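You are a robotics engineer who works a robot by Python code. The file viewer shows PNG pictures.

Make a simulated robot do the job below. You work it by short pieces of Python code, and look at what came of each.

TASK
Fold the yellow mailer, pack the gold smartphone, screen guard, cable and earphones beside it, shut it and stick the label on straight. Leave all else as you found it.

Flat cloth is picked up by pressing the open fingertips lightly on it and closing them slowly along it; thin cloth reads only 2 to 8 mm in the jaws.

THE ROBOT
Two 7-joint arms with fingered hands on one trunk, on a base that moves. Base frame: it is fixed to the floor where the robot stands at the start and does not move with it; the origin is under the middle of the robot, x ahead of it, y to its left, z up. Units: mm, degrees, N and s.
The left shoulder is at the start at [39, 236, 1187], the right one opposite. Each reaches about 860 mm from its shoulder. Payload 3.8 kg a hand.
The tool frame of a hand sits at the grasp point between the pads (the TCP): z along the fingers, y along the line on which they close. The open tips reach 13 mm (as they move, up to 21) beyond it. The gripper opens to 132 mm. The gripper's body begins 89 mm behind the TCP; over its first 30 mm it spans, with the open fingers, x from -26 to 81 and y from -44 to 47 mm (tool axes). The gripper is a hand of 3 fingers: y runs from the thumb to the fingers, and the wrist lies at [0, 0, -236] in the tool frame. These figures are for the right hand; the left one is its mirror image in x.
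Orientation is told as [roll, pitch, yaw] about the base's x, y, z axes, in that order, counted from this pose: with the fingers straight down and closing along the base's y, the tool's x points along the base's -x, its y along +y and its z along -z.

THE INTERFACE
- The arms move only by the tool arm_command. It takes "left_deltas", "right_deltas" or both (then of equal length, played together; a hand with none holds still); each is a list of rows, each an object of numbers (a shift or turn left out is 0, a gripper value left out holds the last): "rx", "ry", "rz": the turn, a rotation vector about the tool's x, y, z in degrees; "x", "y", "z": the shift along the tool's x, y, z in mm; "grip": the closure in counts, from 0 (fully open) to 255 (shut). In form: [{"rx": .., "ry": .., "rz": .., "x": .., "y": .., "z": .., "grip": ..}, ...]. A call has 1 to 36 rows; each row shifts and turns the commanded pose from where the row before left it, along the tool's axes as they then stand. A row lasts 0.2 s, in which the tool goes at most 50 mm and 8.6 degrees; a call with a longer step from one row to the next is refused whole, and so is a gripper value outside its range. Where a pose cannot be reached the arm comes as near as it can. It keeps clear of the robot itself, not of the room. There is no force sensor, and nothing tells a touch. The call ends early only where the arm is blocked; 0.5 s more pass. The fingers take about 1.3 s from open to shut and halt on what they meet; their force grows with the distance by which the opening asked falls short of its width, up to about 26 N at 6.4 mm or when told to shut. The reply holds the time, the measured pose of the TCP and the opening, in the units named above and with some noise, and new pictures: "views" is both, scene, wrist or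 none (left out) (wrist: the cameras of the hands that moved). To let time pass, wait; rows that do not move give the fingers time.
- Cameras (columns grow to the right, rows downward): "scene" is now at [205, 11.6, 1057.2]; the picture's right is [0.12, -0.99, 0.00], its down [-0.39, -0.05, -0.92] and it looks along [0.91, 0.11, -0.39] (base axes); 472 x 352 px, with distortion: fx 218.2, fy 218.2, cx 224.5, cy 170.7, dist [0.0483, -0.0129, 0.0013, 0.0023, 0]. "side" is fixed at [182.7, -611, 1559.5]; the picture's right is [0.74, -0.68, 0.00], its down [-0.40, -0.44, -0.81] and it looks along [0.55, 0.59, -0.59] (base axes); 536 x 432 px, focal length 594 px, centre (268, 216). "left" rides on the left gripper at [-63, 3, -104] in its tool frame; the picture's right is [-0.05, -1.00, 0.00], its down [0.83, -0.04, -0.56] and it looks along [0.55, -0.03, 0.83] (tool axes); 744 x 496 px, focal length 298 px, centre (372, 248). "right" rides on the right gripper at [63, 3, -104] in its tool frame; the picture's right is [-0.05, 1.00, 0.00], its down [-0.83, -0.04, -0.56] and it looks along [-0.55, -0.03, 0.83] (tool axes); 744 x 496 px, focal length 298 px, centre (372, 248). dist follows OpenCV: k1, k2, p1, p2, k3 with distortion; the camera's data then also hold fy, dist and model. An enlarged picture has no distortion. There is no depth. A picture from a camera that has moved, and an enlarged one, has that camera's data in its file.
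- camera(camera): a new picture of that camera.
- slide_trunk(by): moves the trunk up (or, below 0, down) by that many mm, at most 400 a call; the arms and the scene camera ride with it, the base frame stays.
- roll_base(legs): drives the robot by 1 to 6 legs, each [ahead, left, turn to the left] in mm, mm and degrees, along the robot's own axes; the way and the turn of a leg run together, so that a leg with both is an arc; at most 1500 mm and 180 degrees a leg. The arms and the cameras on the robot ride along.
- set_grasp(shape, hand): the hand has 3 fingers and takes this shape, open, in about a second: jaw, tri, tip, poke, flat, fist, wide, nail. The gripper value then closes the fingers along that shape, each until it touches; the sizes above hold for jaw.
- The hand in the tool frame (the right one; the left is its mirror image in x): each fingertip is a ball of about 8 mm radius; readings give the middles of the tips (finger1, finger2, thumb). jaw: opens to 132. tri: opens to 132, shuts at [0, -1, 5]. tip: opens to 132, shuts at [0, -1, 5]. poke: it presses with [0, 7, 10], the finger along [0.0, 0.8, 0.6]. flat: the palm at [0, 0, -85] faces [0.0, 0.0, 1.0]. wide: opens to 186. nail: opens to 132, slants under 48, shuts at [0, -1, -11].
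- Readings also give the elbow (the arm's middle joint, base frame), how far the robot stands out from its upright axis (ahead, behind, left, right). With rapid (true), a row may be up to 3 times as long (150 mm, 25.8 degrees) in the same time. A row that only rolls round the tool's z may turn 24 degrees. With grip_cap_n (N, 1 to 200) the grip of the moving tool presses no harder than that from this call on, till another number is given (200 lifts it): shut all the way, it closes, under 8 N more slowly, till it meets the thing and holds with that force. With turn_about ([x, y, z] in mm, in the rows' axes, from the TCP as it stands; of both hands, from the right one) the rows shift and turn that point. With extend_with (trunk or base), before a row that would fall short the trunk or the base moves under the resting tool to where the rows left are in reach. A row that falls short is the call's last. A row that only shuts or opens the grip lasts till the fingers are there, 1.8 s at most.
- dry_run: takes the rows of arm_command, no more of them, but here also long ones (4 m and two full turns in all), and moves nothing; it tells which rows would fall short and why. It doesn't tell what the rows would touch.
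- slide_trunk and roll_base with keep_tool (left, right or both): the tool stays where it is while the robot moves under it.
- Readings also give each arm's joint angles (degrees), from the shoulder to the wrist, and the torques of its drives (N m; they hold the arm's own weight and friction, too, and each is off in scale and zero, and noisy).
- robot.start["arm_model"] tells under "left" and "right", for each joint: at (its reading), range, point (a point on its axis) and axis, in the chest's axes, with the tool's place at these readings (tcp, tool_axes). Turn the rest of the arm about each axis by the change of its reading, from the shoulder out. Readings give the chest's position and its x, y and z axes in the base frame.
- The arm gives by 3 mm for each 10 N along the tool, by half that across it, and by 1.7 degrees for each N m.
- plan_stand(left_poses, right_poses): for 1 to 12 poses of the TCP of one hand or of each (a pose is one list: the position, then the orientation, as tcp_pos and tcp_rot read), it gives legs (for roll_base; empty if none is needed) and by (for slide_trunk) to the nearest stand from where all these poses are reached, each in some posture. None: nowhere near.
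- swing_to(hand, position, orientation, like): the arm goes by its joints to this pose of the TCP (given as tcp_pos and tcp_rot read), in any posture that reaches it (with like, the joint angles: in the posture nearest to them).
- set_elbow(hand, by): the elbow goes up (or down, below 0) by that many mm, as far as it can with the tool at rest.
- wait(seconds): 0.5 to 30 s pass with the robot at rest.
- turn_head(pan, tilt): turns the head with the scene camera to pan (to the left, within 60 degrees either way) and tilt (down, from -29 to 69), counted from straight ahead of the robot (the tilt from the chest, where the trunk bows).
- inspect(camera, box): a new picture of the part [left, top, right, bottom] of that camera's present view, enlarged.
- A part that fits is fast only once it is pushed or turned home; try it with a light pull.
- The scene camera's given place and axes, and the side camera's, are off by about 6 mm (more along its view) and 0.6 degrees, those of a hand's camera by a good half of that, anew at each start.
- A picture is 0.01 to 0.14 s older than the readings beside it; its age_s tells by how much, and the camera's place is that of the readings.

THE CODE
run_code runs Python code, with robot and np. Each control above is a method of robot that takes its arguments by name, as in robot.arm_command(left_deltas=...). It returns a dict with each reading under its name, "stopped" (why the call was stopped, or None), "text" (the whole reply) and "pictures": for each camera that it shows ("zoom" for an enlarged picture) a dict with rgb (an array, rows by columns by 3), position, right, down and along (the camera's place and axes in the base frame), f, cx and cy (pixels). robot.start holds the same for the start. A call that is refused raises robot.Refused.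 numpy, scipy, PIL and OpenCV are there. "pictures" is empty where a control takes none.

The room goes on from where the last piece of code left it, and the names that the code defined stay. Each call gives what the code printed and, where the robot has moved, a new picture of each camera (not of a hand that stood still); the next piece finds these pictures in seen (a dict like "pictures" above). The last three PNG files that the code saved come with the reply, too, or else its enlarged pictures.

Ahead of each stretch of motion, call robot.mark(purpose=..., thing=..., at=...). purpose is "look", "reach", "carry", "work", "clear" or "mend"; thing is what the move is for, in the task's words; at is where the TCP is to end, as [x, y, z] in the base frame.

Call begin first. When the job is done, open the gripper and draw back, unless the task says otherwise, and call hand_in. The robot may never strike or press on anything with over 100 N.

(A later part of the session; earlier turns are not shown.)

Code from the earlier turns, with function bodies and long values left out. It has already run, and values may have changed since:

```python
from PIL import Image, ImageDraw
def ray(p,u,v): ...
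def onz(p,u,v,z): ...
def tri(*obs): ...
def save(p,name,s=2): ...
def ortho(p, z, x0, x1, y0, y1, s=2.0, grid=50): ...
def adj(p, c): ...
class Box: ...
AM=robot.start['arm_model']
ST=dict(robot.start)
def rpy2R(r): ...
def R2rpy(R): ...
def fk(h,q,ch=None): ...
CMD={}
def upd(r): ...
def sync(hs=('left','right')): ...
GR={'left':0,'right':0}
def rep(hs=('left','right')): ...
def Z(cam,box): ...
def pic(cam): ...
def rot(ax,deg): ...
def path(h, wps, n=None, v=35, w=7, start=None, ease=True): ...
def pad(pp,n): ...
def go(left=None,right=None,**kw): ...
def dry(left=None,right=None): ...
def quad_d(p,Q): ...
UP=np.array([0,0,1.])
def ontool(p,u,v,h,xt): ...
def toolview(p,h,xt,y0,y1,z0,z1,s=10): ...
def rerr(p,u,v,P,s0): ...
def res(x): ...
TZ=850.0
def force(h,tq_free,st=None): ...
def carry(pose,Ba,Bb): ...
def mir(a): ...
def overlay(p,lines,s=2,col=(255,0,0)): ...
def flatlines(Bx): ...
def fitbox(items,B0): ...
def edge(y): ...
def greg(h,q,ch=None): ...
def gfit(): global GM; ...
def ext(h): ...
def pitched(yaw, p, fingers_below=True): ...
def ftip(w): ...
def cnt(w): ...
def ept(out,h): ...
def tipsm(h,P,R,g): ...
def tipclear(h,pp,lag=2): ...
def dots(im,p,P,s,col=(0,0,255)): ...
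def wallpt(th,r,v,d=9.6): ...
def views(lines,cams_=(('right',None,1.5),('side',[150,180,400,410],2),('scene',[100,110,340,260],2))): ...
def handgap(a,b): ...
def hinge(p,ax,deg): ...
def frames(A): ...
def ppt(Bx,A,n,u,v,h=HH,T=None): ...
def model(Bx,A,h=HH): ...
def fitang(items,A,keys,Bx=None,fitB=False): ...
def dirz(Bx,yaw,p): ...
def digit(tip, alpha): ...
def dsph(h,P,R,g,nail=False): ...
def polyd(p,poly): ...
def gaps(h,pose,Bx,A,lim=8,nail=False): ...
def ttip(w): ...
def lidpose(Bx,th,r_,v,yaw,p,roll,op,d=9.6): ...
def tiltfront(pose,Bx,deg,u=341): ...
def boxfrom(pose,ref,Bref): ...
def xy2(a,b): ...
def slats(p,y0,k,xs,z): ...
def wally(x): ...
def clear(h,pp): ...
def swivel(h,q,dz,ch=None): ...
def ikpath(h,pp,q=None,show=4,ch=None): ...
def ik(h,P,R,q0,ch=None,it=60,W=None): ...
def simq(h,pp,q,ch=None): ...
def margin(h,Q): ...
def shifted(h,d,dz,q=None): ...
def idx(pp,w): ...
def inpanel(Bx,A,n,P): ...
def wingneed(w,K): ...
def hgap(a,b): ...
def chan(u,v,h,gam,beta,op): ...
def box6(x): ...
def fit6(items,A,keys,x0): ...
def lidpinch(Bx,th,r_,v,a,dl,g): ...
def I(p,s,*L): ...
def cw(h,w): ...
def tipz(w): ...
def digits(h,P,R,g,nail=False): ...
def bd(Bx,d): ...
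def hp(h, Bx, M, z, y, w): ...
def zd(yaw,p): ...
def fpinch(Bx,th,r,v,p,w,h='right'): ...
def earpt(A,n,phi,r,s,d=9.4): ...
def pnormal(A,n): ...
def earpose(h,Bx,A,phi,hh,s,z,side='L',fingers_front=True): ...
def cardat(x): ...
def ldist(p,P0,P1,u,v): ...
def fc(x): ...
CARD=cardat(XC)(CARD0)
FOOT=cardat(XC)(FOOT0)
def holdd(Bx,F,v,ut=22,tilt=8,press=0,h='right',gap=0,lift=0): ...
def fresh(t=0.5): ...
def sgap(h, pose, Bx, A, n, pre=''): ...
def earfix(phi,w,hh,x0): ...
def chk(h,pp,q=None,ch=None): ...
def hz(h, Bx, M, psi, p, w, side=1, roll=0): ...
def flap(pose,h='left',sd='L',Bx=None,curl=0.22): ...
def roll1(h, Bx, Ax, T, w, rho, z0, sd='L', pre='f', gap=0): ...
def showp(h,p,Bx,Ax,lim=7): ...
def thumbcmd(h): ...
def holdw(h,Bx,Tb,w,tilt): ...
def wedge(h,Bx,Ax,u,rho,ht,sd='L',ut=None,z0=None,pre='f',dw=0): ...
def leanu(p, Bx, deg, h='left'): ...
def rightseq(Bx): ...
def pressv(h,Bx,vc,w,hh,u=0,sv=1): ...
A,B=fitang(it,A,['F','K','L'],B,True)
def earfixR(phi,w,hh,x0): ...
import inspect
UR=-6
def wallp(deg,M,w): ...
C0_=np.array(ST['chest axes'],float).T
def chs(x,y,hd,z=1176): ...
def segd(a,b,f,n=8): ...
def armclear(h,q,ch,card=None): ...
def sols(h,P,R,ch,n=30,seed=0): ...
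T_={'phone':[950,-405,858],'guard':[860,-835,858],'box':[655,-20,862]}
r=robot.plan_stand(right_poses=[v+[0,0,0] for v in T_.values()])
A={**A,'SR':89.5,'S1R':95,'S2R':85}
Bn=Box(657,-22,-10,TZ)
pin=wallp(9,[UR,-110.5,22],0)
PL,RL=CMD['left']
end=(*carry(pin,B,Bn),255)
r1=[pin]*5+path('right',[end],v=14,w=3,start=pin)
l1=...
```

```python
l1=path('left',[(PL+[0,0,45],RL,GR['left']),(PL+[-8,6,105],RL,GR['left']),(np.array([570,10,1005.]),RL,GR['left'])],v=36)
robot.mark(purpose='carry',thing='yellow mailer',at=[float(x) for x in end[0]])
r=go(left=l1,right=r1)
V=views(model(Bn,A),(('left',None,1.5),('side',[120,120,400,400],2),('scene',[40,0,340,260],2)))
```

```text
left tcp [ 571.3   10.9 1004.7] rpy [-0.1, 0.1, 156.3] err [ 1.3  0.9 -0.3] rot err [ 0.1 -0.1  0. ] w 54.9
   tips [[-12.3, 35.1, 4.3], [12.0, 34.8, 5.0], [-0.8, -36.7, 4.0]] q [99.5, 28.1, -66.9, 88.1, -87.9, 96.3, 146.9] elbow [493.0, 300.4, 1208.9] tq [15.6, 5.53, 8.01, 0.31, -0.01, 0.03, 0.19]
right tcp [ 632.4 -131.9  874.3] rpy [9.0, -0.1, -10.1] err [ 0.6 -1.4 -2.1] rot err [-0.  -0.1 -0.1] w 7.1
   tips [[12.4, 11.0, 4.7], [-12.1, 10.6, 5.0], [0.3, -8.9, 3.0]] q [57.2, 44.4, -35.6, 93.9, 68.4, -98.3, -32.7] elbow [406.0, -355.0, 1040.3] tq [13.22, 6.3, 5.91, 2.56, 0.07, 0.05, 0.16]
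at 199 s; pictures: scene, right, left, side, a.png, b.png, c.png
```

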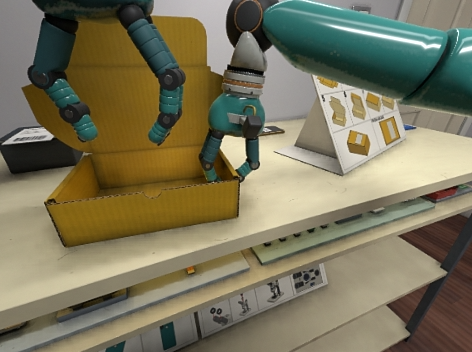

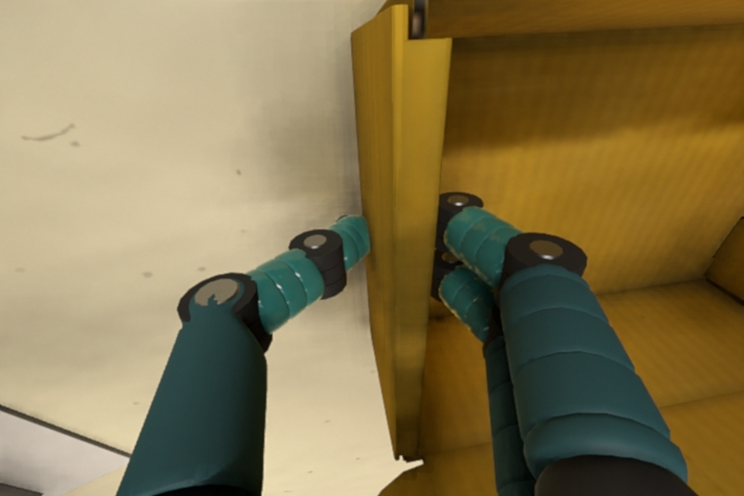

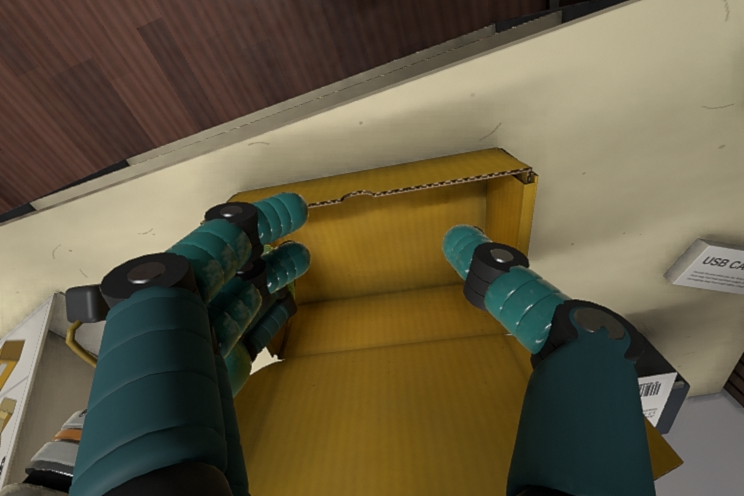

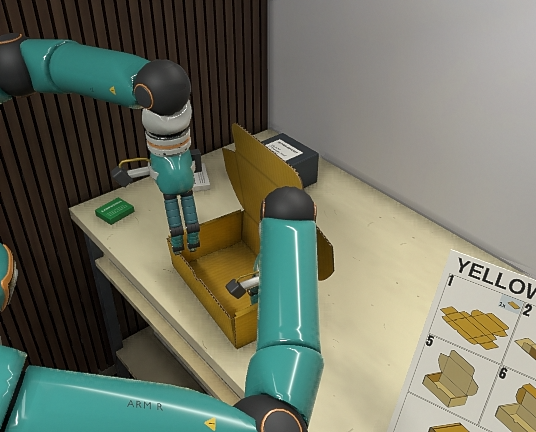

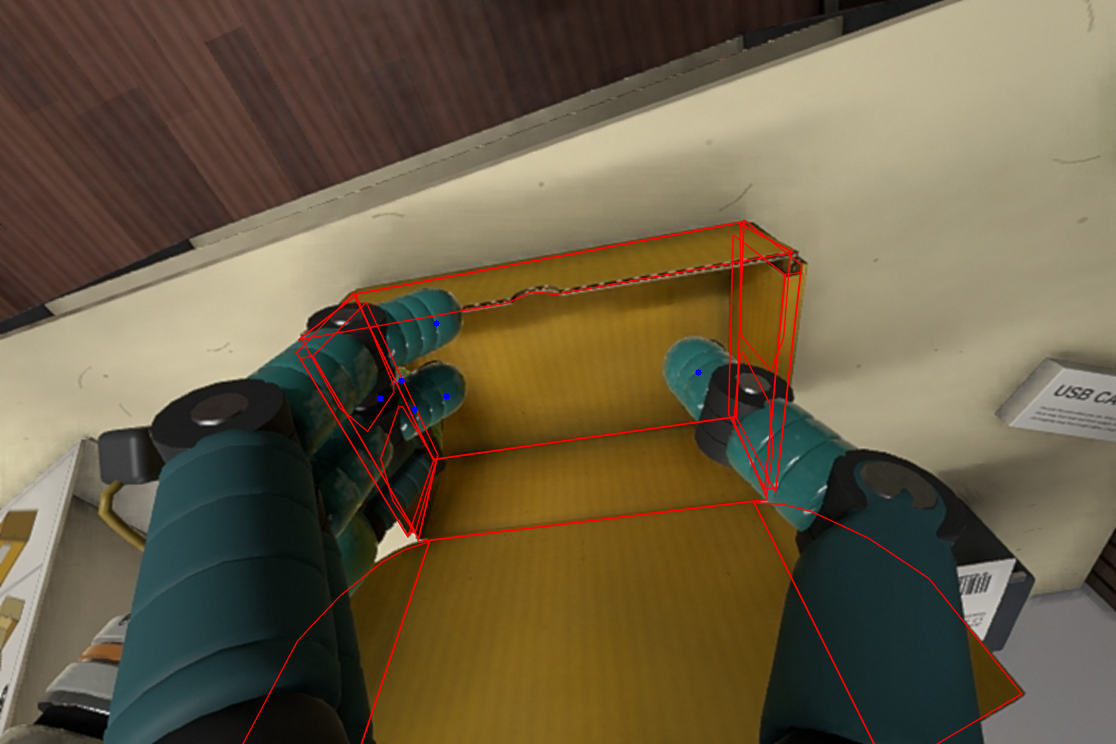

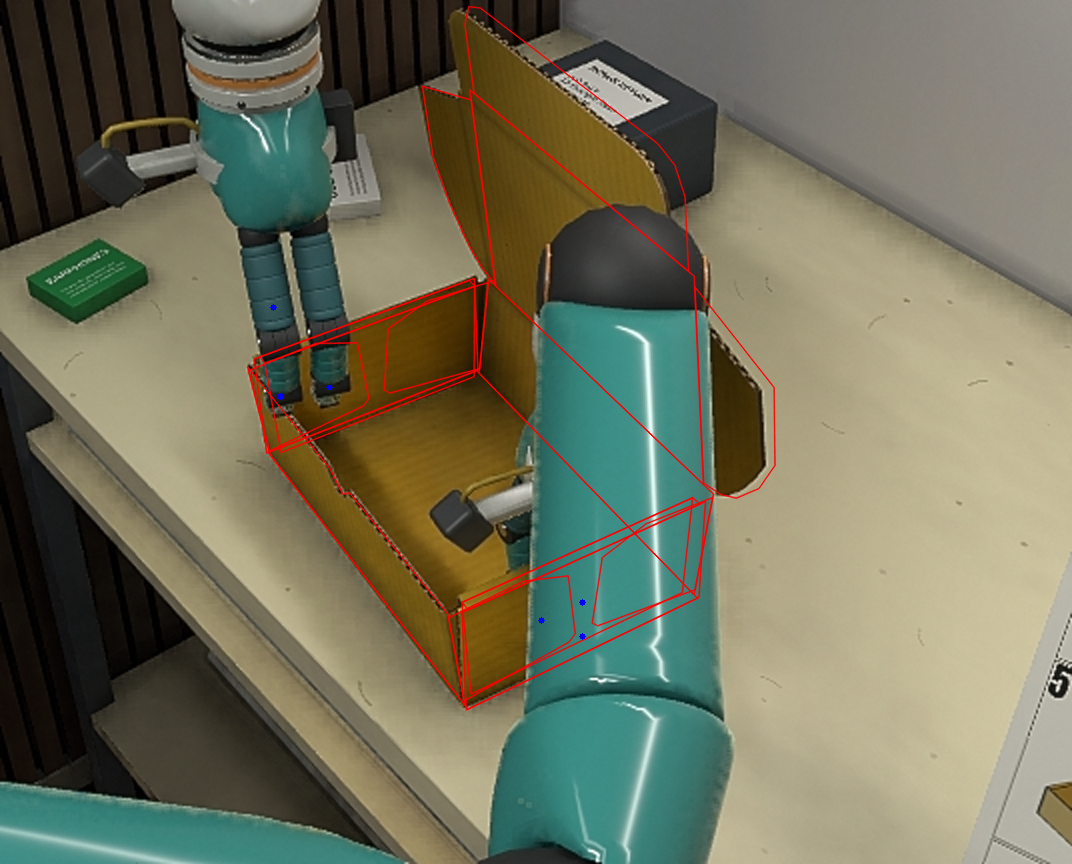

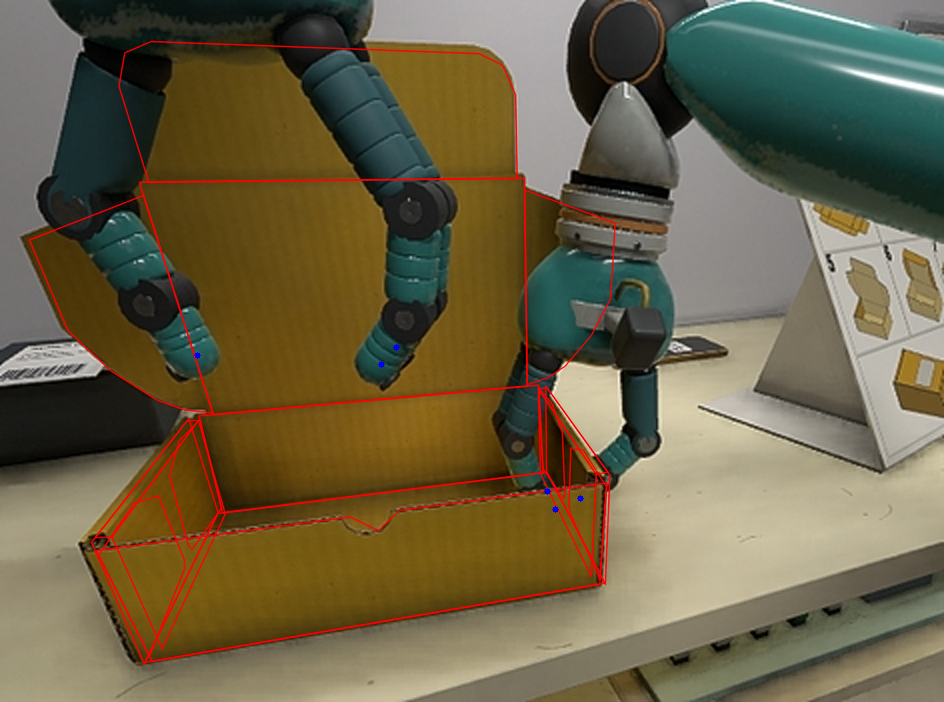

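```python
B=Box(657,-20.5,-10,TZ)
zp=Z('scene',[240,112,300,152]);save(zp,'a.png',2)
zg=Z('scene',[385,108,445,148]);save(zg,'b.png',2)
zc=Z('scene',[260,60,440,190]);Image.fromarray(overlay(zc,[list(CARD)+[CARD[0]],list(FOOT)],2)).save('c.png')
print(zp['rgb'].shape,zp['position'])
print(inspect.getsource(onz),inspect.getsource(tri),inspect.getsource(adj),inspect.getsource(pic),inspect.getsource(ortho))
```

```text
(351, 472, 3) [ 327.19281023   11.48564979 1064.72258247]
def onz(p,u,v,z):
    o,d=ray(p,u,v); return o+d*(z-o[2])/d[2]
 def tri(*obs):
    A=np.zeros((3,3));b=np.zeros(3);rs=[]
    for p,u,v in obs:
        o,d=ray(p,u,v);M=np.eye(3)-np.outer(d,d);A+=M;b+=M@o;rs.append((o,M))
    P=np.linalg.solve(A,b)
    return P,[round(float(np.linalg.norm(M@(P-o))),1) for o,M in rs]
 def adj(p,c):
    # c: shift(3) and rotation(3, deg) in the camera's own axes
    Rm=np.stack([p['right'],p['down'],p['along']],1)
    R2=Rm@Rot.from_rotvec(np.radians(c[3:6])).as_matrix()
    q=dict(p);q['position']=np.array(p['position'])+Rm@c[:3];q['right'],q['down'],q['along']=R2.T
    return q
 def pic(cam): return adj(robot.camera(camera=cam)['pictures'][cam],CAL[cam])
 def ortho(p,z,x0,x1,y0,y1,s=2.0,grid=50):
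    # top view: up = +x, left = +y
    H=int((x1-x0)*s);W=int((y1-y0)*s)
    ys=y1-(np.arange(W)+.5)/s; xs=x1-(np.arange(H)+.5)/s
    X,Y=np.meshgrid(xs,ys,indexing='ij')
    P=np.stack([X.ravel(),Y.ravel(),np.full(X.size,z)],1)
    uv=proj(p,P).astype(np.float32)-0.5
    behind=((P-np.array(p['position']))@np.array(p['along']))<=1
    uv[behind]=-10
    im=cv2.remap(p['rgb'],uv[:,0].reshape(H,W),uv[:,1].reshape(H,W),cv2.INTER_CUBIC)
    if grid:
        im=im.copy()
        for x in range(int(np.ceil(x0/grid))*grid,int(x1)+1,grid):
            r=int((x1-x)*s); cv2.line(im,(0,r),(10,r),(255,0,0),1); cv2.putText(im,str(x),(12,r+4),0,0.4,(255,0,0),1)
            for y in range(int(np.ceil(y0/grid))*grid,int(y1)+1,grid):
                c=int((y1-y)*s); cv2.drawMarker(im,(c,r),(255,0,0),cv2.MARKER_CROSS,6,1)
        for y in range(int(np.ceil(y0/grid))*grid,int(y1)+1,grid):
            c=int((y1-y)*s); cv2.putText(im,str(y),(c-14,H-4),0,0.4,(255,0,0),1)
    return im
at 199 s; pictures: a.png, b.png, c.png
```

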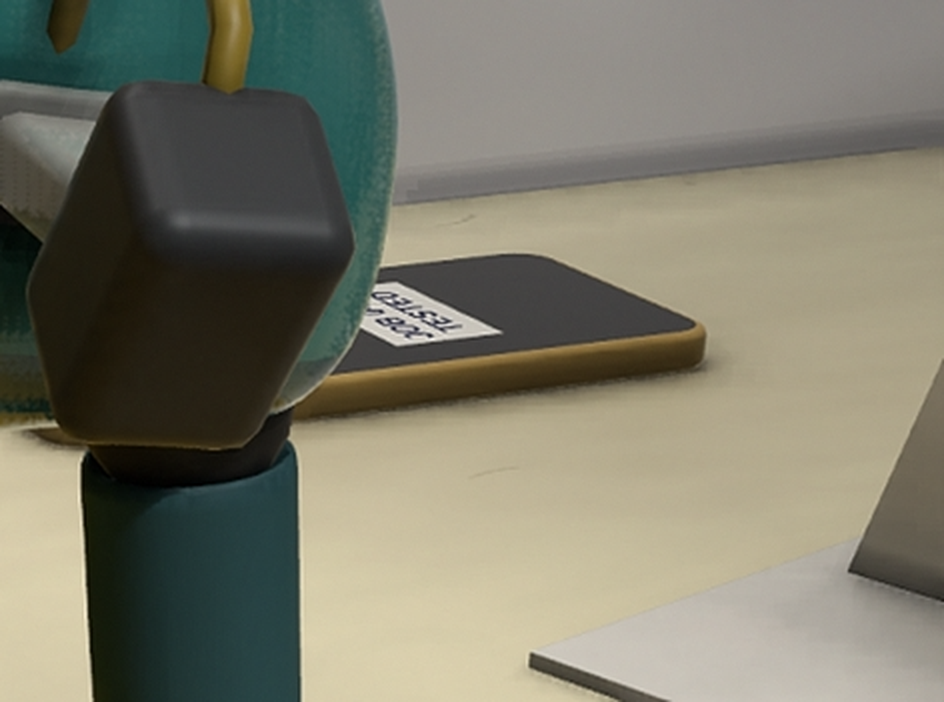

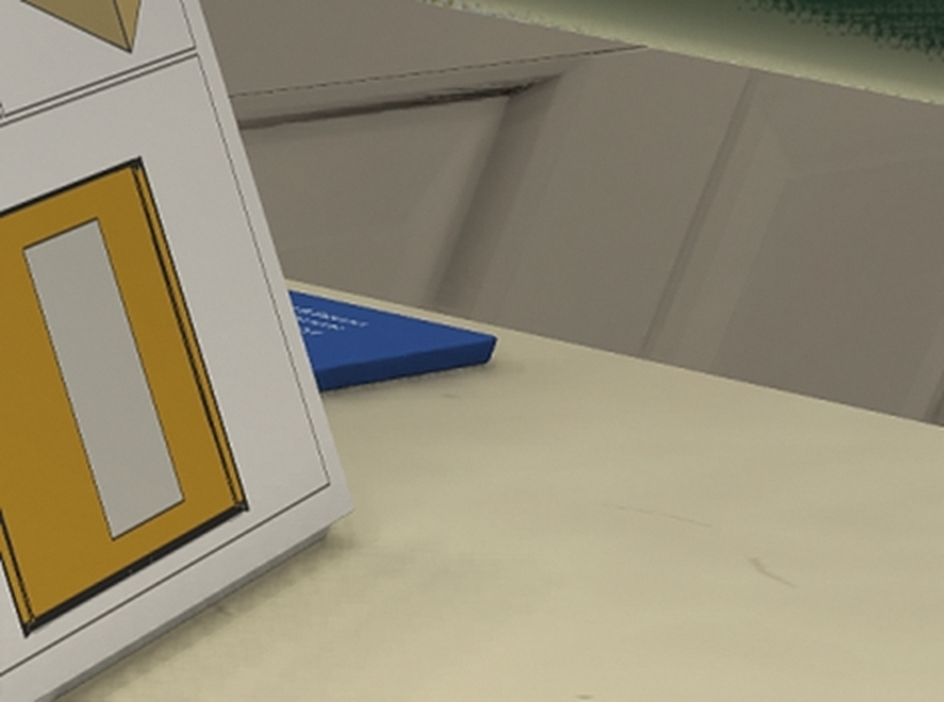

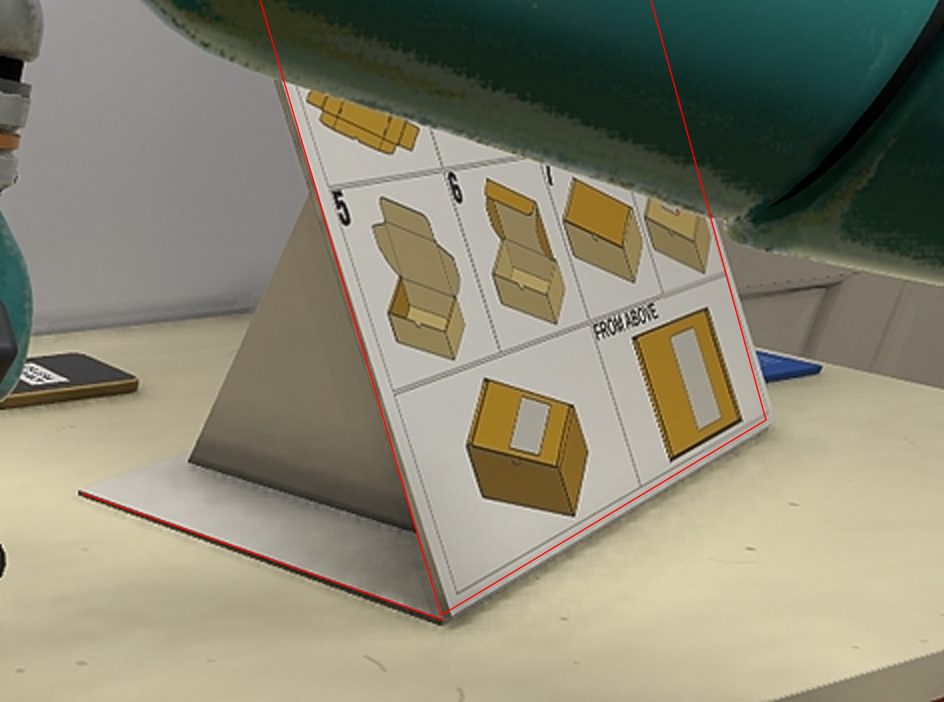

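```python
for n,p,pts_ in (('phone',zp,[(706,366,850),(300,416,850),(40,438,850),(706,325,859),(530,253,859),(385,266,859)]),('guard',zg,[(490,362,850),(320,390,850),(497,338,858),(290,291,858),(318,368,858),(944,427,850),(640,358,850),(290,280,850)]),('card',zc,[(189,461,853),(418,533,853),(80,492,853)])):
    print(n,[np.round(onz(p,u/2,v/2,z)).tolist() for u,v,z in pts_])
# thickness
for p,(u,v),(u2,v2) in ((zp,(500,391),(500,352)),(zg,(490,362),(497,338))):
    a=onz(p,u/2,v/2,850);o,d=ray(p,u2/2,v2/2);t=np.linalg.norm((a-o)[:2])/np.linalg.norm(d[:2]);print('thick',(o+d*t)[2]-850)
```

```text
phone [[904.0, -481.0, 850.0], [912.0, -382.0, 850.0], [922.0, -326.0, 850.0], [905.0, -480.0, 859.0], [972.0, -483.0, 859.0], [976.0, -446.0, 859.0]]
guard [[745.0, -909.0, 850.0], [747.0, -854.0, 850.0], [739.0, -896.0, 858.0], [781.0, -898.0, 858.0], [742.0, -839.0, 858.0], [678.0, -937.0, 850.0], [733.0, -940.0, 850.0], [804.0, -944.0, 850.0]]
card [[782.0, -416.0, 853.0], [662.0, -443.0, 853.0], [770.0, -337.0, 853.0]]
thick 8.436336672211382
thick 5.100996674704106
at 199 s; pictures: none, as the robot has not moved
```

```python
def ride(pose,b0,b1):
    R0_=rot(UP,b0[2]);R1_=rot(UP,b1[2]);M=R1_@R0_.T
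    return (M@(pose[0]-[b0[0],b0[1],0])+[b1[0],b1[1],0],M@pose[1])
def twist(b0,b1):
    th=np.radians(b1[2]-b0[2]);d=rot(UP,-b0[2]-np.degrees(th)/2)@np.array([b1[0]-b0[0],b1[1]-b0[1],0]);k=1 if abs(th)<1e-6 else (th/2)/np.sin(th/2)
    return [float(k*d[0]),float(k*d[1]),float(b1[2]-b0[2])]
def Ry(yaw): return rpy2R([0,0,yaw])
def chk2(h,pp,q=None,ch=None,card=None):
    Q,E,em=simq(h,pp,np.array(q if q is not None else ST[h+'_joint angles']),ch)
    print(h,'n',len(pp),'err',round(em,1),'margin',margin(h,Q),'arm-card',[round(min(armclear(h,a,ch,card),199)) for a in Q],'q',np.round(Q[-1]),'elbow',np.round(E[-1]))
    return Q[-1]
b0=ST['robot x, y, heading'];b1=(205,-400,60);print(twist(b0,b1))
Pr,Rr=CMD['right'];g30=cw('right',34)
up=path('right',[(Pr,Rr,g30),(Pr+[-1,-5,60],Rr,g30),(np.array([610,-165,1060.]),Ry(0),cw('right',60)),(np.array([600,-200,1150.]),Ry(15),cw('right',90))],v=42)
q=chk2('right',up);print([hgap((*CMD['left'],GR['left']),p) for p in up]);print([gaps('right',p,B,A,5) for p in up[:5]])
s=(*ride(up[-1],b0,b1),up[-1][2]);print(np.round(s[0]),np.round(R2rpy(s[1])))
ch=chs(*b1);PH=np.array([948,-407,862.5])
pp=path('right',[(np.array([800,-250,1150.]),Ry(80)),(PH+[-25,15,150],Ry(83.4)),(PH+[0,0,60],Ry(83.4)),(PH,Ry(83.4))],v=42,start=s)
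q2=chk2('right',pp,q,ch);clear('right',pp)
```

```text
[-172.63852171958328, -443.7413925372713, 60.0]
right n 9 err 0.0 margin (3, 6) arm-card [147, 150, 158, 170, 188, 199, 199, 199, 199] q [  99.   68.  -55.   92.  104. -112.  -54.] elbow [ 406. -394. 1268.]
[74, 68, 61, 58, 54, 63, 76, 86, 95]
[{}, {}, {}, {}, {}]
[ 653. -123. 1150.] [ 0.  0. 75.]
right n 16 err 0.0 margin (3, 6) arm-card [109, 110, 110, 112, 114, 117, 120, 125, 130, 130, 118, 103, 84, 66, 51, 36] q [  53.   97.  -72.   73.  110.  -65. -128.] elbow [ 737. -582. 1217.]
right clear {'card': 72, 'printer': 364, 'table': 0, 'wall': 25}
at 199 s; pictures: none, as the robot has not moved
```

```python
def tilt(R,hd,deg):
    # tilt the fingers toward the heading hd
    a=np.radians(hd);return rot([np.sin(a),-np.cos(a),0],deg)@R
up=path('right',[(Pr,Rr,g30),(Pr+[-1,-5,60],Rr,g30),(np.array([615,-160,1060.]),tilt(Ry(0),45,16),cw('right',60)),(np.array([620,-190,1150.]),tilt(Ry(12),40,24),cw('right',90))],v=42)
q=chk2('right',up);print([hgap((*CMD['left'],GR['left']),p) for p in up]);print([gaps('right',p,B,A,25) for p in up])
for b1 in ((205,-400,60),(205,-370,60),(205,-370,55)):
    s=(*ride(up[-1],b0,b1),up[-1][2]);print(b1,np.round(s[0]),np.round(R2rpy(s[1])))
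    ch=chs(*b1)
    pp=path('right',[(np.array([810,-240,1150.]),tilt(Ry(80),50,18)),(PH+[-20,20,150],Ry(83.4)),(PH+[0,0,60],Ry(83.4)),(PH,Ry(83.4))],v=42,start=s)
    q2=chk2('right',pp,q,ch);clear('right',pp);print([gaps('right',p,B,A,25) for p in pp[:8]])
    for P in ([825,-870,862],[657,-20,865]):
        print([ (round(min(armclear('right',q_,ch),150)),margin('right',q_[None])[0],round(q_[3])) for q_ in sols('right',P,Ry(80),ch,6)])
```

```text
right n 9 err 0.0 margin (4, 6) arm-card [147, 150, 158, 173, 192, 199, 199, 199, 199] q [  71.   61.  -15.  105.   87. -110.  -50.] elbow [ 401. -413. 1160.]
[74, 68, 62, 57, 54, 65, 80, 88, 96]
[{'base': (15, 'f1 tip'), 'EKR': (14, 'f2 tip'), 'EFR': (12, 'th tip'), 'SR': (8, 'th tip'), 'S1R': (25, 'f2 mid'), 'S2R': (11, 'f2 tip'), 'table': (11, 'th tip')}, {'EKR': (16, 'f2 tip'), 'EFR': (15, 'f1 tip'), 'SR': (13, 'th tip'), 'S1R': (21, 'f1 dist'), 'S2R': (13, 'f1 tip')}, {'EFR': (24, 'f1 tip'), 'SR': (19, 'th tip'), 'S1R': (18, 'f1 tip'), 'S2R': (18, 'f1 tip')}, {}, {}, {}, {}, {}, {}]
(205, -400, 60) [ 654. -100. 1150.] [ 12. -21.  70.]
right n 17 err 0.1 margin (3, 6) arm-card [6, 15, 24, 31, 39, 48, 57, 63, 68, 66, 58, 46, 33, 16, -3, -21, -35] q [  17.   80.   -5.   71.   80.  -88. -126.] elbow [ 726. -607. 1114.]
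right clear {'card': 79, 'printer': 343, 'table': 0, 'wall': 25}
[{}, {}, {}, {}, {}, {}, {}, {}]
[(55, 3, 67), (70, 4, 69), (91, 11, 68), (85, 15, 69), (91, 10, 68)]
[(150, 3, 74), (150, 3, 74), (150, 5, 74), (-9, 24, 74), (-8, 16, 74)]
(205, -370, 60) [ 654.  -70. 1150.] [ 12. -21.  70.]
right n 17 err 0.0 margin (3, 6) arm-card [6, 14, 23, 29, 38, 48, 59, 62, 56, 46, 38, 32, 18, 1, -19, -37, -42] q [  10.   75.    8.   72.   73.  -93. -129.] elbow [ 715. -594. 1093.]
right clear {'card': 77, 'printer': 325, 'table': 0, 'wall': 25}
[{'T': (18, 'th tip')}, {}, {}, {}, {}, {}, {}, {}]
[(37, 3, 60), (59, 6, 61), (86, 11, 60), (78, 17, 61), (86, 12, 60)]
[(150, 3, 82), (150, 3, 82), (150, 3, 83), (-18, 24, 83), (-16, 16, 83)]
(205, -370, 55) [ 679. -111. 1150.] [ 12. -21.  65.]
right n 16 err 0.0 margin (3, 6) arm-card [7, 17, 28, 35, 45, 53, 59, 63, 64, 58, 47, 34, 15, -5, -23, -38] q [  26.   79.  -14.   69.   79.  -88. -129.] elbow [ 716. -595. 1114.]
right clear {'card': 78, 'printer': 347, 'table': 0, 'wall': 25}
[{}, {}, {}, {}, {}, {}, {}, {}]
[(58, 3, 61), (65, 5, 63), (88, 15, 62), (81, 16, 62), (88, 15, 62)]
[(150, 3, 76), (150, 3, 76), (150, 3, 76), (-8, 24, 76), (-8, 17, 76)]
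at 199 s; pictures: none, as the robot has not moved
```

```python
up=path('right',[(Pr,Rr,g30),(Pr+[-1,-5,60],Rr,g30),(np.array([615,-165,1050.]),Ry(0),cw('right',60)),(np.array([610,-200,1145.]),Ry(12),cw('right',90))],v=42)
q=chk2('right',up);print(dry(right=up))
for b1 in ((205,-400,60),):
    s=(*ride(up[-1],b0,b1),up[-1][2]);print(b1,np.round(s[0]),np.round(R2rpy(s[1])))
    # hand against lid while riding
    for t in np.linspace(0,1,9):
        tw=np.array(twist(b0,b1))*t;th=np.radians(tw[2]);k=1 if t==0 else np.sin(th/2)/(th/2)
        d=rot(UP,tw[2]/2)@np.array([tw[0],tw[1],0])*k;bb=(b0[0]+d[0],b0[1]+d[1],tw[2])
        pr_=(*ride(up[-1],b0,bb),up[-1][2]);pl_=(*ride(CMD['left'],b0,bb),GR['left'])
        print(np.round(bb),np.round(pr_[0]),gaps('right',pr_,B,A,40),np.round(pl_[0]),gaps('left',pl_,B,A,40),round(armclear('right',q,chs(*bb))))
```

```text
right n 9 err 0.0 margin (3, 6) arm-card [147, 150, 157, 169, 186, 199, 199, 199, 199] q [  98.   66.  -54.   90.  102. -112.  -52.] elbow [ 411. -390. 1264.]
every row is in reach
right fingertips at the last pose, as now bent (base frame): [[596.0, -192.0, 1139.0], [619.0, -187.0, 1139.0], [611.0, -209.0, 1141.0]]
{'stopped': None, 'text': 'every row is in reach\nright fingertips at the last pose, as now bent (base frame): [[596.0, -192.0, 1139.0], [619.0, -187.0, 1139.0], [611.0, -209.0, 1141.0]]', 'every row is in reach': '', 'right fingertips at the last pose, as now bent (base frame)': [[596.0, -192.0, 1139.0], [619.0, -187.0, 1139.0], [611.0, -209.0, 1141.0]], 'pictures': {}}
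(205, -400, 60) [ 658. -114. 1145.] [ 0.  0. 72.]
[136.  49.   0.] [ 610. -200. 1145.] {} [ 570.   10. 1005.] {} 266
[118.  -7.   8.] [ 621. -193. 1145.] {} [ 554.   10. 1005.] {} 250
[108. -66.  15.] [ 630. -184. 1145.] {} [ 537.    8. 1005.] {} 232
[ 105. -125.   22.] [ 639. -174. 1145.] {} [ 521.    4. 1005.] {} 211
[ 110. -185.   30.] [ 646. -163. 1145.] {} [ 506.   -2. 1005.] {} 182
[ 123. -243.   38.] [ 651. -152. 1145.] {} [ 491.  -10. 1005.] {} 154
[ 143. -299.   45.] [ 655. -140. 1145.] {} [ 478.  -19. 1005.] {} 131
[ 171. -351.   52.] [ 657. -127. 1145.] {'T': (29, 'th tip')} [ 466.  -31. 1005.] {} 115
[ 205. -400.   60.] [ 658. -114. 1145.] {'T': (19, 'th tip')} [ 456.  -44. 1005.] {} 107
at 199 s; pictures: scene, side
```

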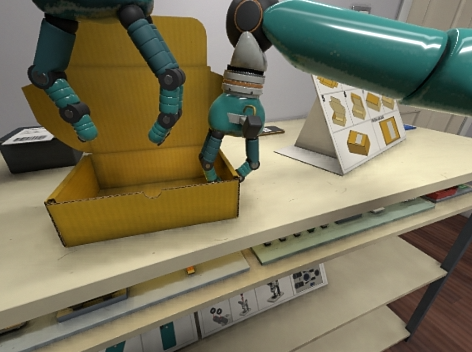

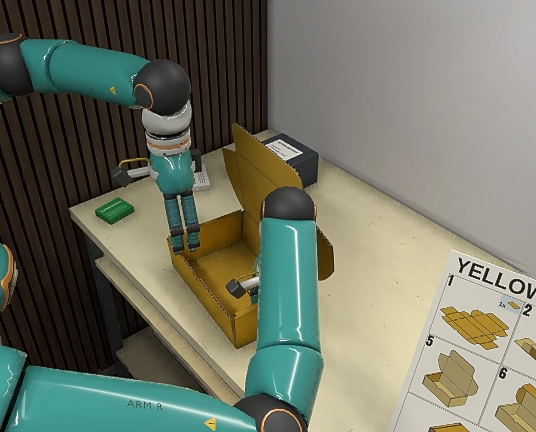

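```python
o=(Pr,Rr,g30)
up=[o]+path('right',[(Pr+[-1,-5,60],Rr,g30),(np.array([612,-170,1050.]),Ry(0),cw('right',60)),(np.array([600,-215,1152.]),Ry(12),cw('right',92))],v=42,start=o)
robot.mark(purpose='clear',thing='yellow mailer',at=[600,-215,1152])
r=go(right=up)
zp=Z('scene',[225,108,300,158]);save(zp,'a.png',2)
pr_=pic('right');Image.fromarray(overlay(pr_,model(B,A)+[list(CARD)+[CARD[0]]],1.5)).save('b.png')
```

```text
right tcp [ 599.7 -215.8 1150.3] rpy [0.2, -0.1, 11.9] err [-0.3 -0.8 -1.7] rot err [ 0.2 -0.1 -0.1] w 90.1
   tips [[12.7, 54.8, 5.9], [-11.5, 53.4, 4.8], [-0.4, -54.9, 5.6]] q [106.1, 72.9, -65.7, 93.2, 108.5, -106.5, -54.1] elbow [386.5, -405.3, 1293.6] tq [12.63, 2.2, 6.09, -2.08, -0.08, -0.04, 0.19]
at 202 s; pictures: scene, right, side, a.png, b.png
```

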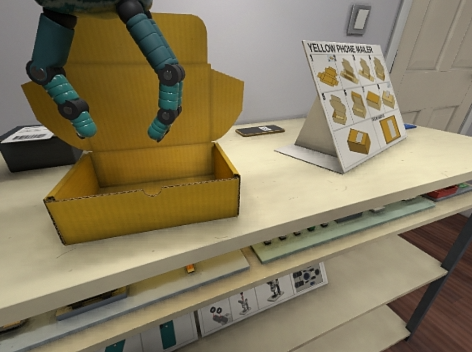

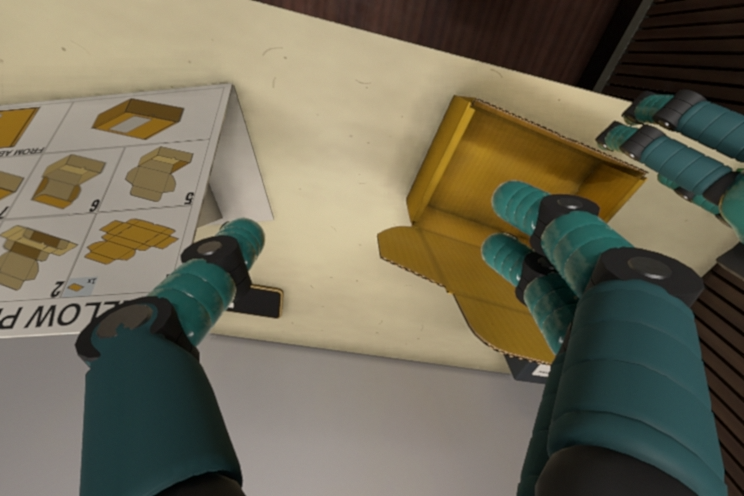

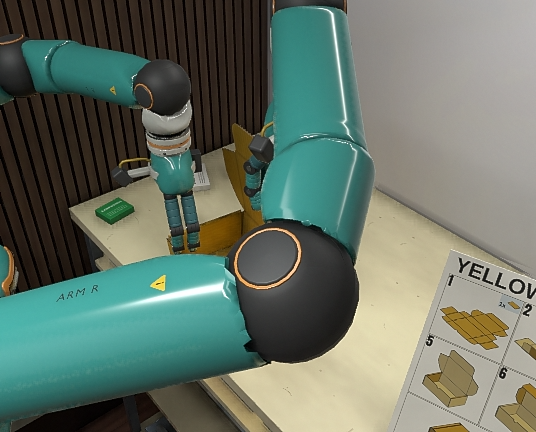

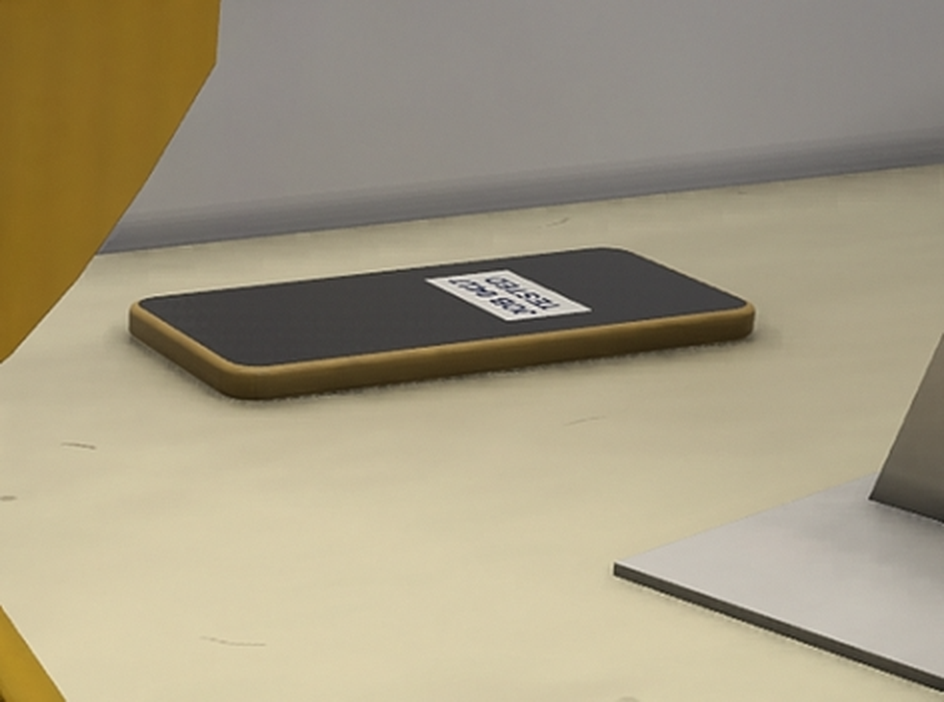

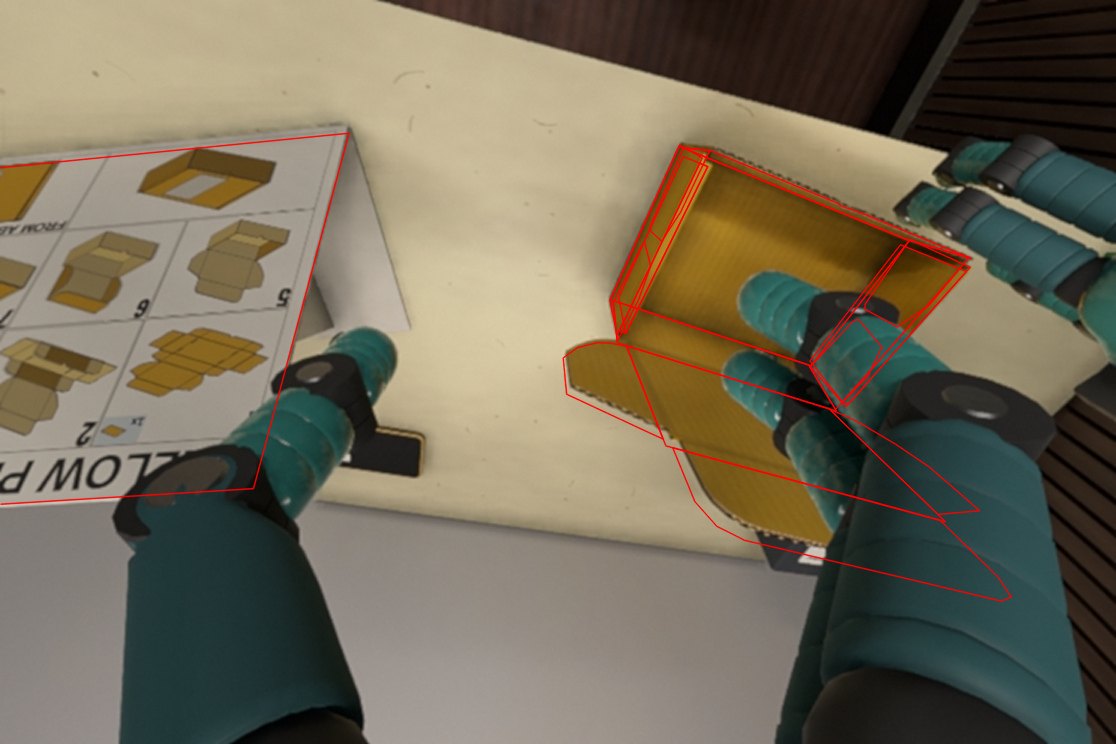

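```python
print([np.round(onz(zp,u/2,v/2,858.4),1).tolist() for u,v in [(260,372),(730,312),(160,297),(585,248),(137,312),(220,365),(630,253),(748,302)]])
b0=ST['robot x, y, heading'];b1=(205,-400,60)
robot.mark(purpose='reach',thing='gold smartphone',at=[948,-407,862])
r=upd(robot.roll_base(legs=[twist(b0,b1)]));sync();rep();print(ST['robot x, y, heading'],ST['chest position'],ST['stands out'])
```

```text
[[910.8, -330.7, 858.4], [904.0, -471.2, 858.4], [983.8, -341.0, 858.4], [977.0, -476.6, 858.4], [973.1, -328.4, 858.4], [920.4, -324.7, 858.4], [966.6, -484.9, 858.4], [909.9, -481.9, 858.4]]
left tcp [ 452.4  -40.5 1005.2] rpy [0.0, 0.1, -143.6] err [0. 0. 0.] rot err [0. 0. 0.] w 54.9
   tips [[-12.3, 35.1, 4.3], [12.0, 34.8, 5.0], [-0.8, -36.7, 4.0]] q [100.1, 28.4, -66.6, 88.6, -87.8, 96.6, 147.4] elbow [166.2, 38.6, 1205.5] tq [15.98, 5.51, 7.82, 0.25, -0.02, 0.02, 0.19]
right tcp [ 665.8 -128.7 1150.4] rpy [0.1, -0.2, 72.0] err [0. 0. 0.] rot err [0. 0. 0.] w 91.7
   tips [[12.7, 54.8, 5.9], [-11.5, 53.4, 4.8], [-0.4, -54.9, 5.6]] q [106.0, 72.8, -65.7, 93.1, 108.4, -106.6, -54.0] elbow [723.9, -405.7, 1295.0] tq [12.84, 2.66, 6.52, -1.87, -0.02, -0.06, 0.14]
[206.6, -400.3, 60.0] [201.1, -404.2, 1173.1] [514.0, 280.0, 321.0, 522.0]
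at 207 s; pictures: scene, right, left, side
```

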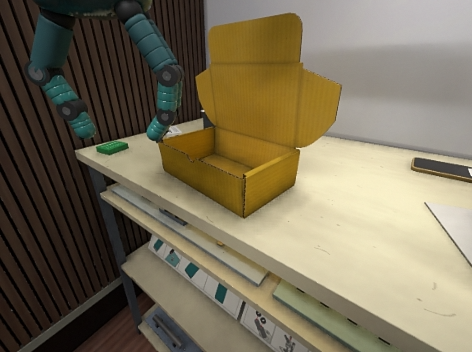

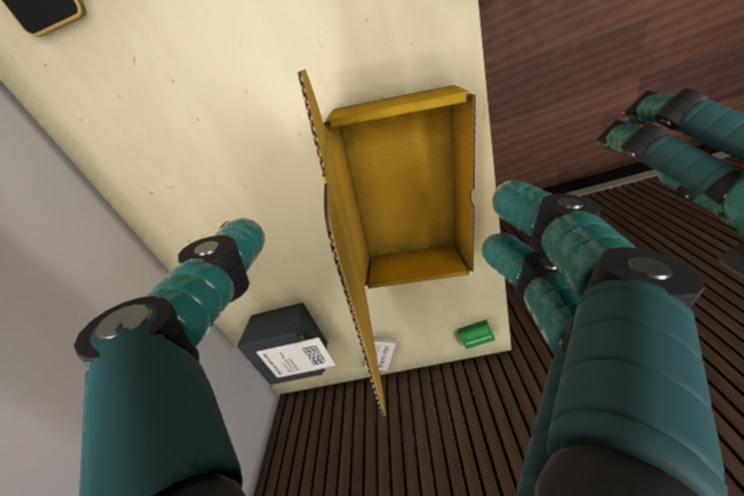

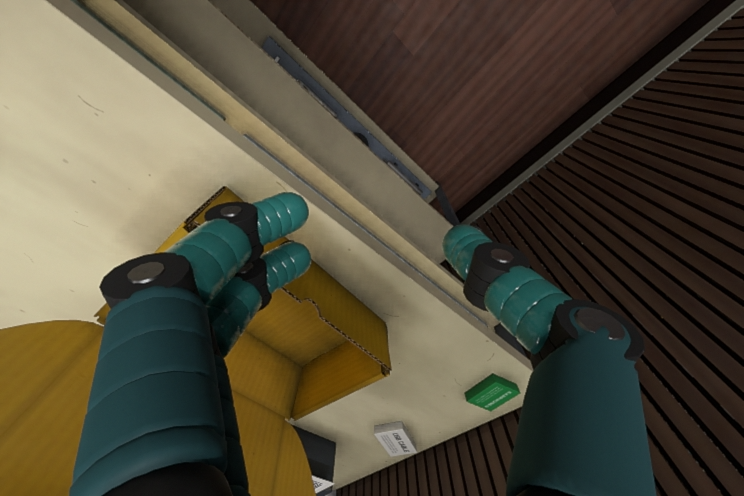

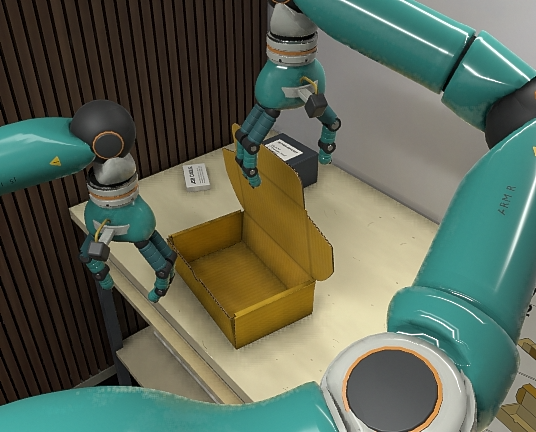

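```python
L=model(B,A)
zr=Z('right',[260,55,560,305]);Image.fromarray(overlay(zr,L,1.6)).save('a.png')
zs=Z('side',[150,115,370,355]);Image.fromarray(overlay(zs,L,2)).save('b.png')
zc=Z('scene',[130,5,370,225]);Image.fromarray(overlay(zc,L,2.4)).save('c.png')
```

```text
at 207 s; pictures: a.png, b.png, c.png
```

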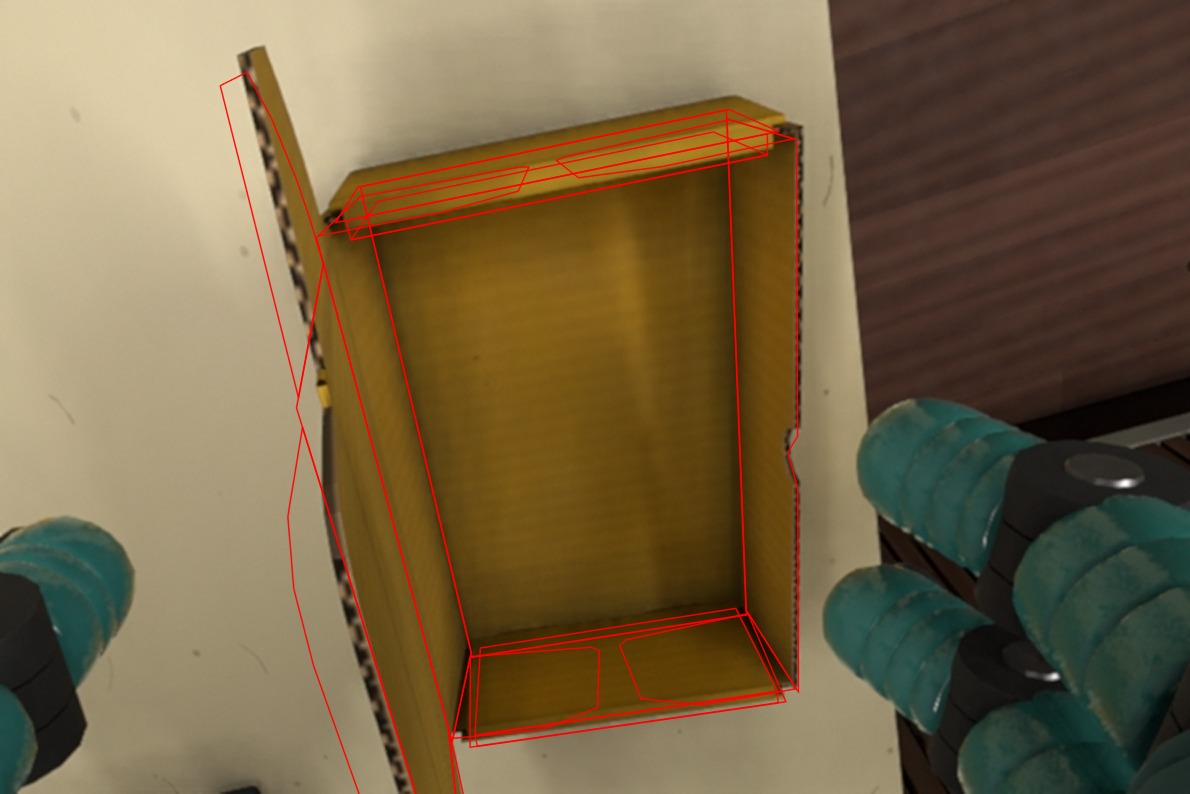

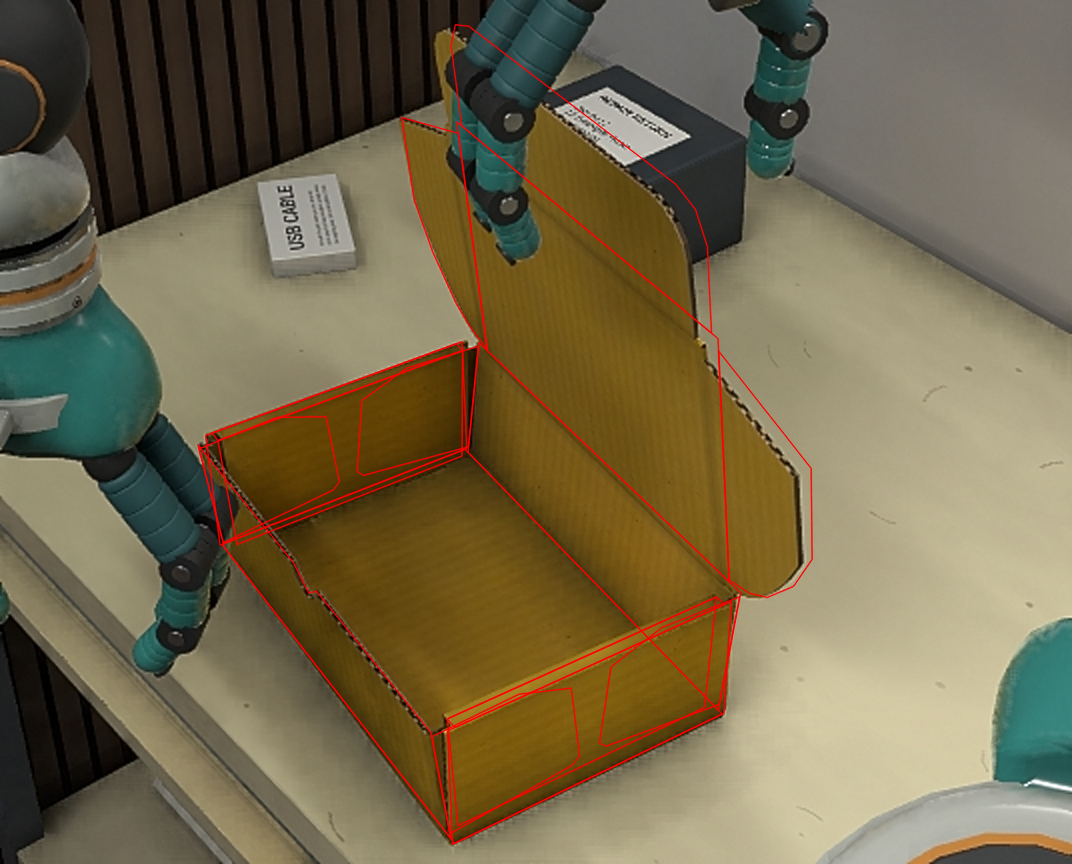

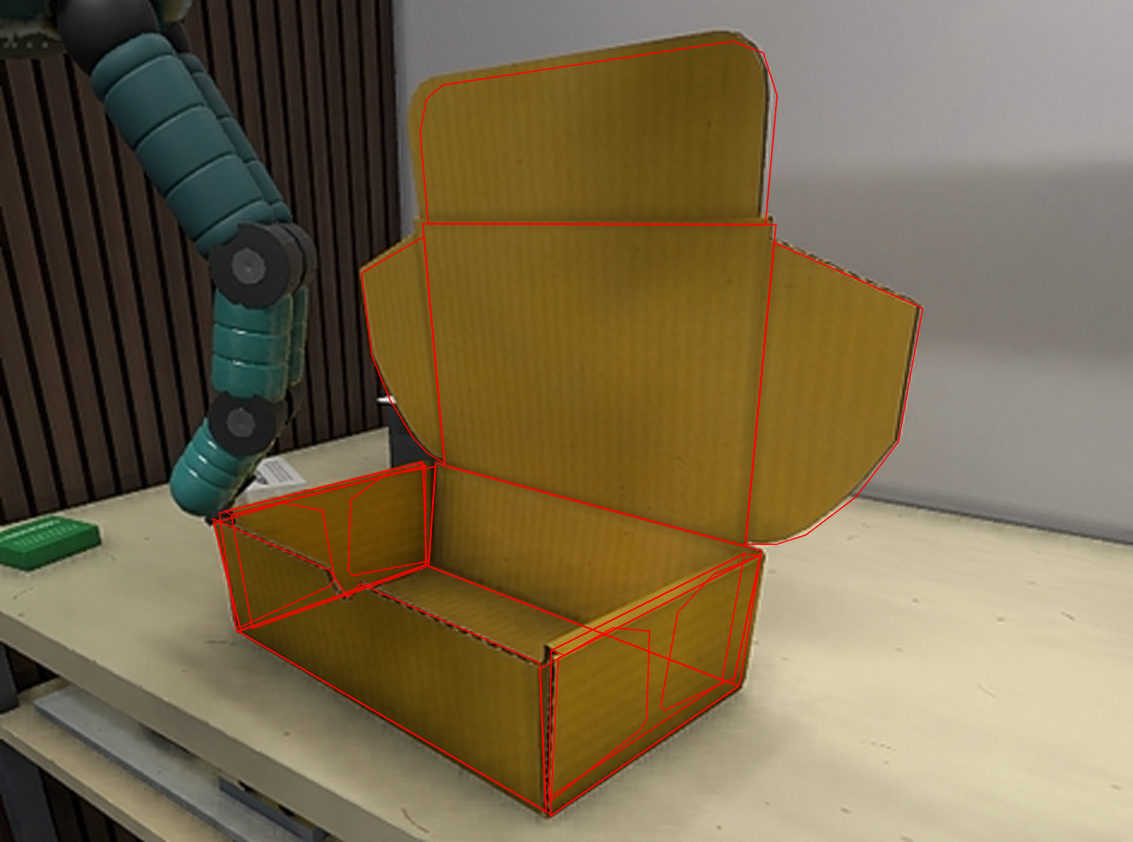

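```python
A={**A,'L':14.5,'K':83.5};B=Box(656.5,-21.5,-10,TZ)
PH=np.array([944,-405,862.5]);gw=cw('right',95)
pp=path('right',[(np.array([770,-205,1140.]),Ry(80),gw),(PH+[-30,35,175],Ry(86),gw),(PH+[0,0,75],Ry(87),gw)],v=42)
q=chk2('right',pp);clear('right',pp);print([gaps('right',p,B,A,25) for p in pp[:6]])
q2=chk2('right',path('right',[(PH,Ry(87))],start=pp[-1]),q)
print(dry(right=pp)['text'])
```

```text
right n 14 err 0.0 margin (7, 6) arm-card [128, 126, 125, 124, 124, 124, 125, 127, 128, 126, 117, 106, 92, 79] q [  70.  105.  -82.   77.  111.  -72. -131.] elbow [ 725. -593. 1254.]
right clear {'card': 74, 'printer': 363, 'table': 75, 'wall': 28}
[{}, {}, {}, {}, {}, {}]
right n 3 err 0.0 margin (40, 7) arm-card [68, 53, 42] q [  64.   99.  -85.   75.  113.  -62. -132.] elbow [ 736. -576. 1228.]
every row is in reach
right fingertips at the last pose, as now bent (base frame): [[887.0, -415.0, 933.0], [889.0, -391.0, 934.0], [997.0, -409.0, 934.0]]
every row is in reach
right fingertips at the last pose, as now bent (base frame): [[887.0, -415.0, 933.0], [889.0, -391.0, 934.0], [997.0, -409.0, 934.0]]
at 207 s; pictures: scene, side
```

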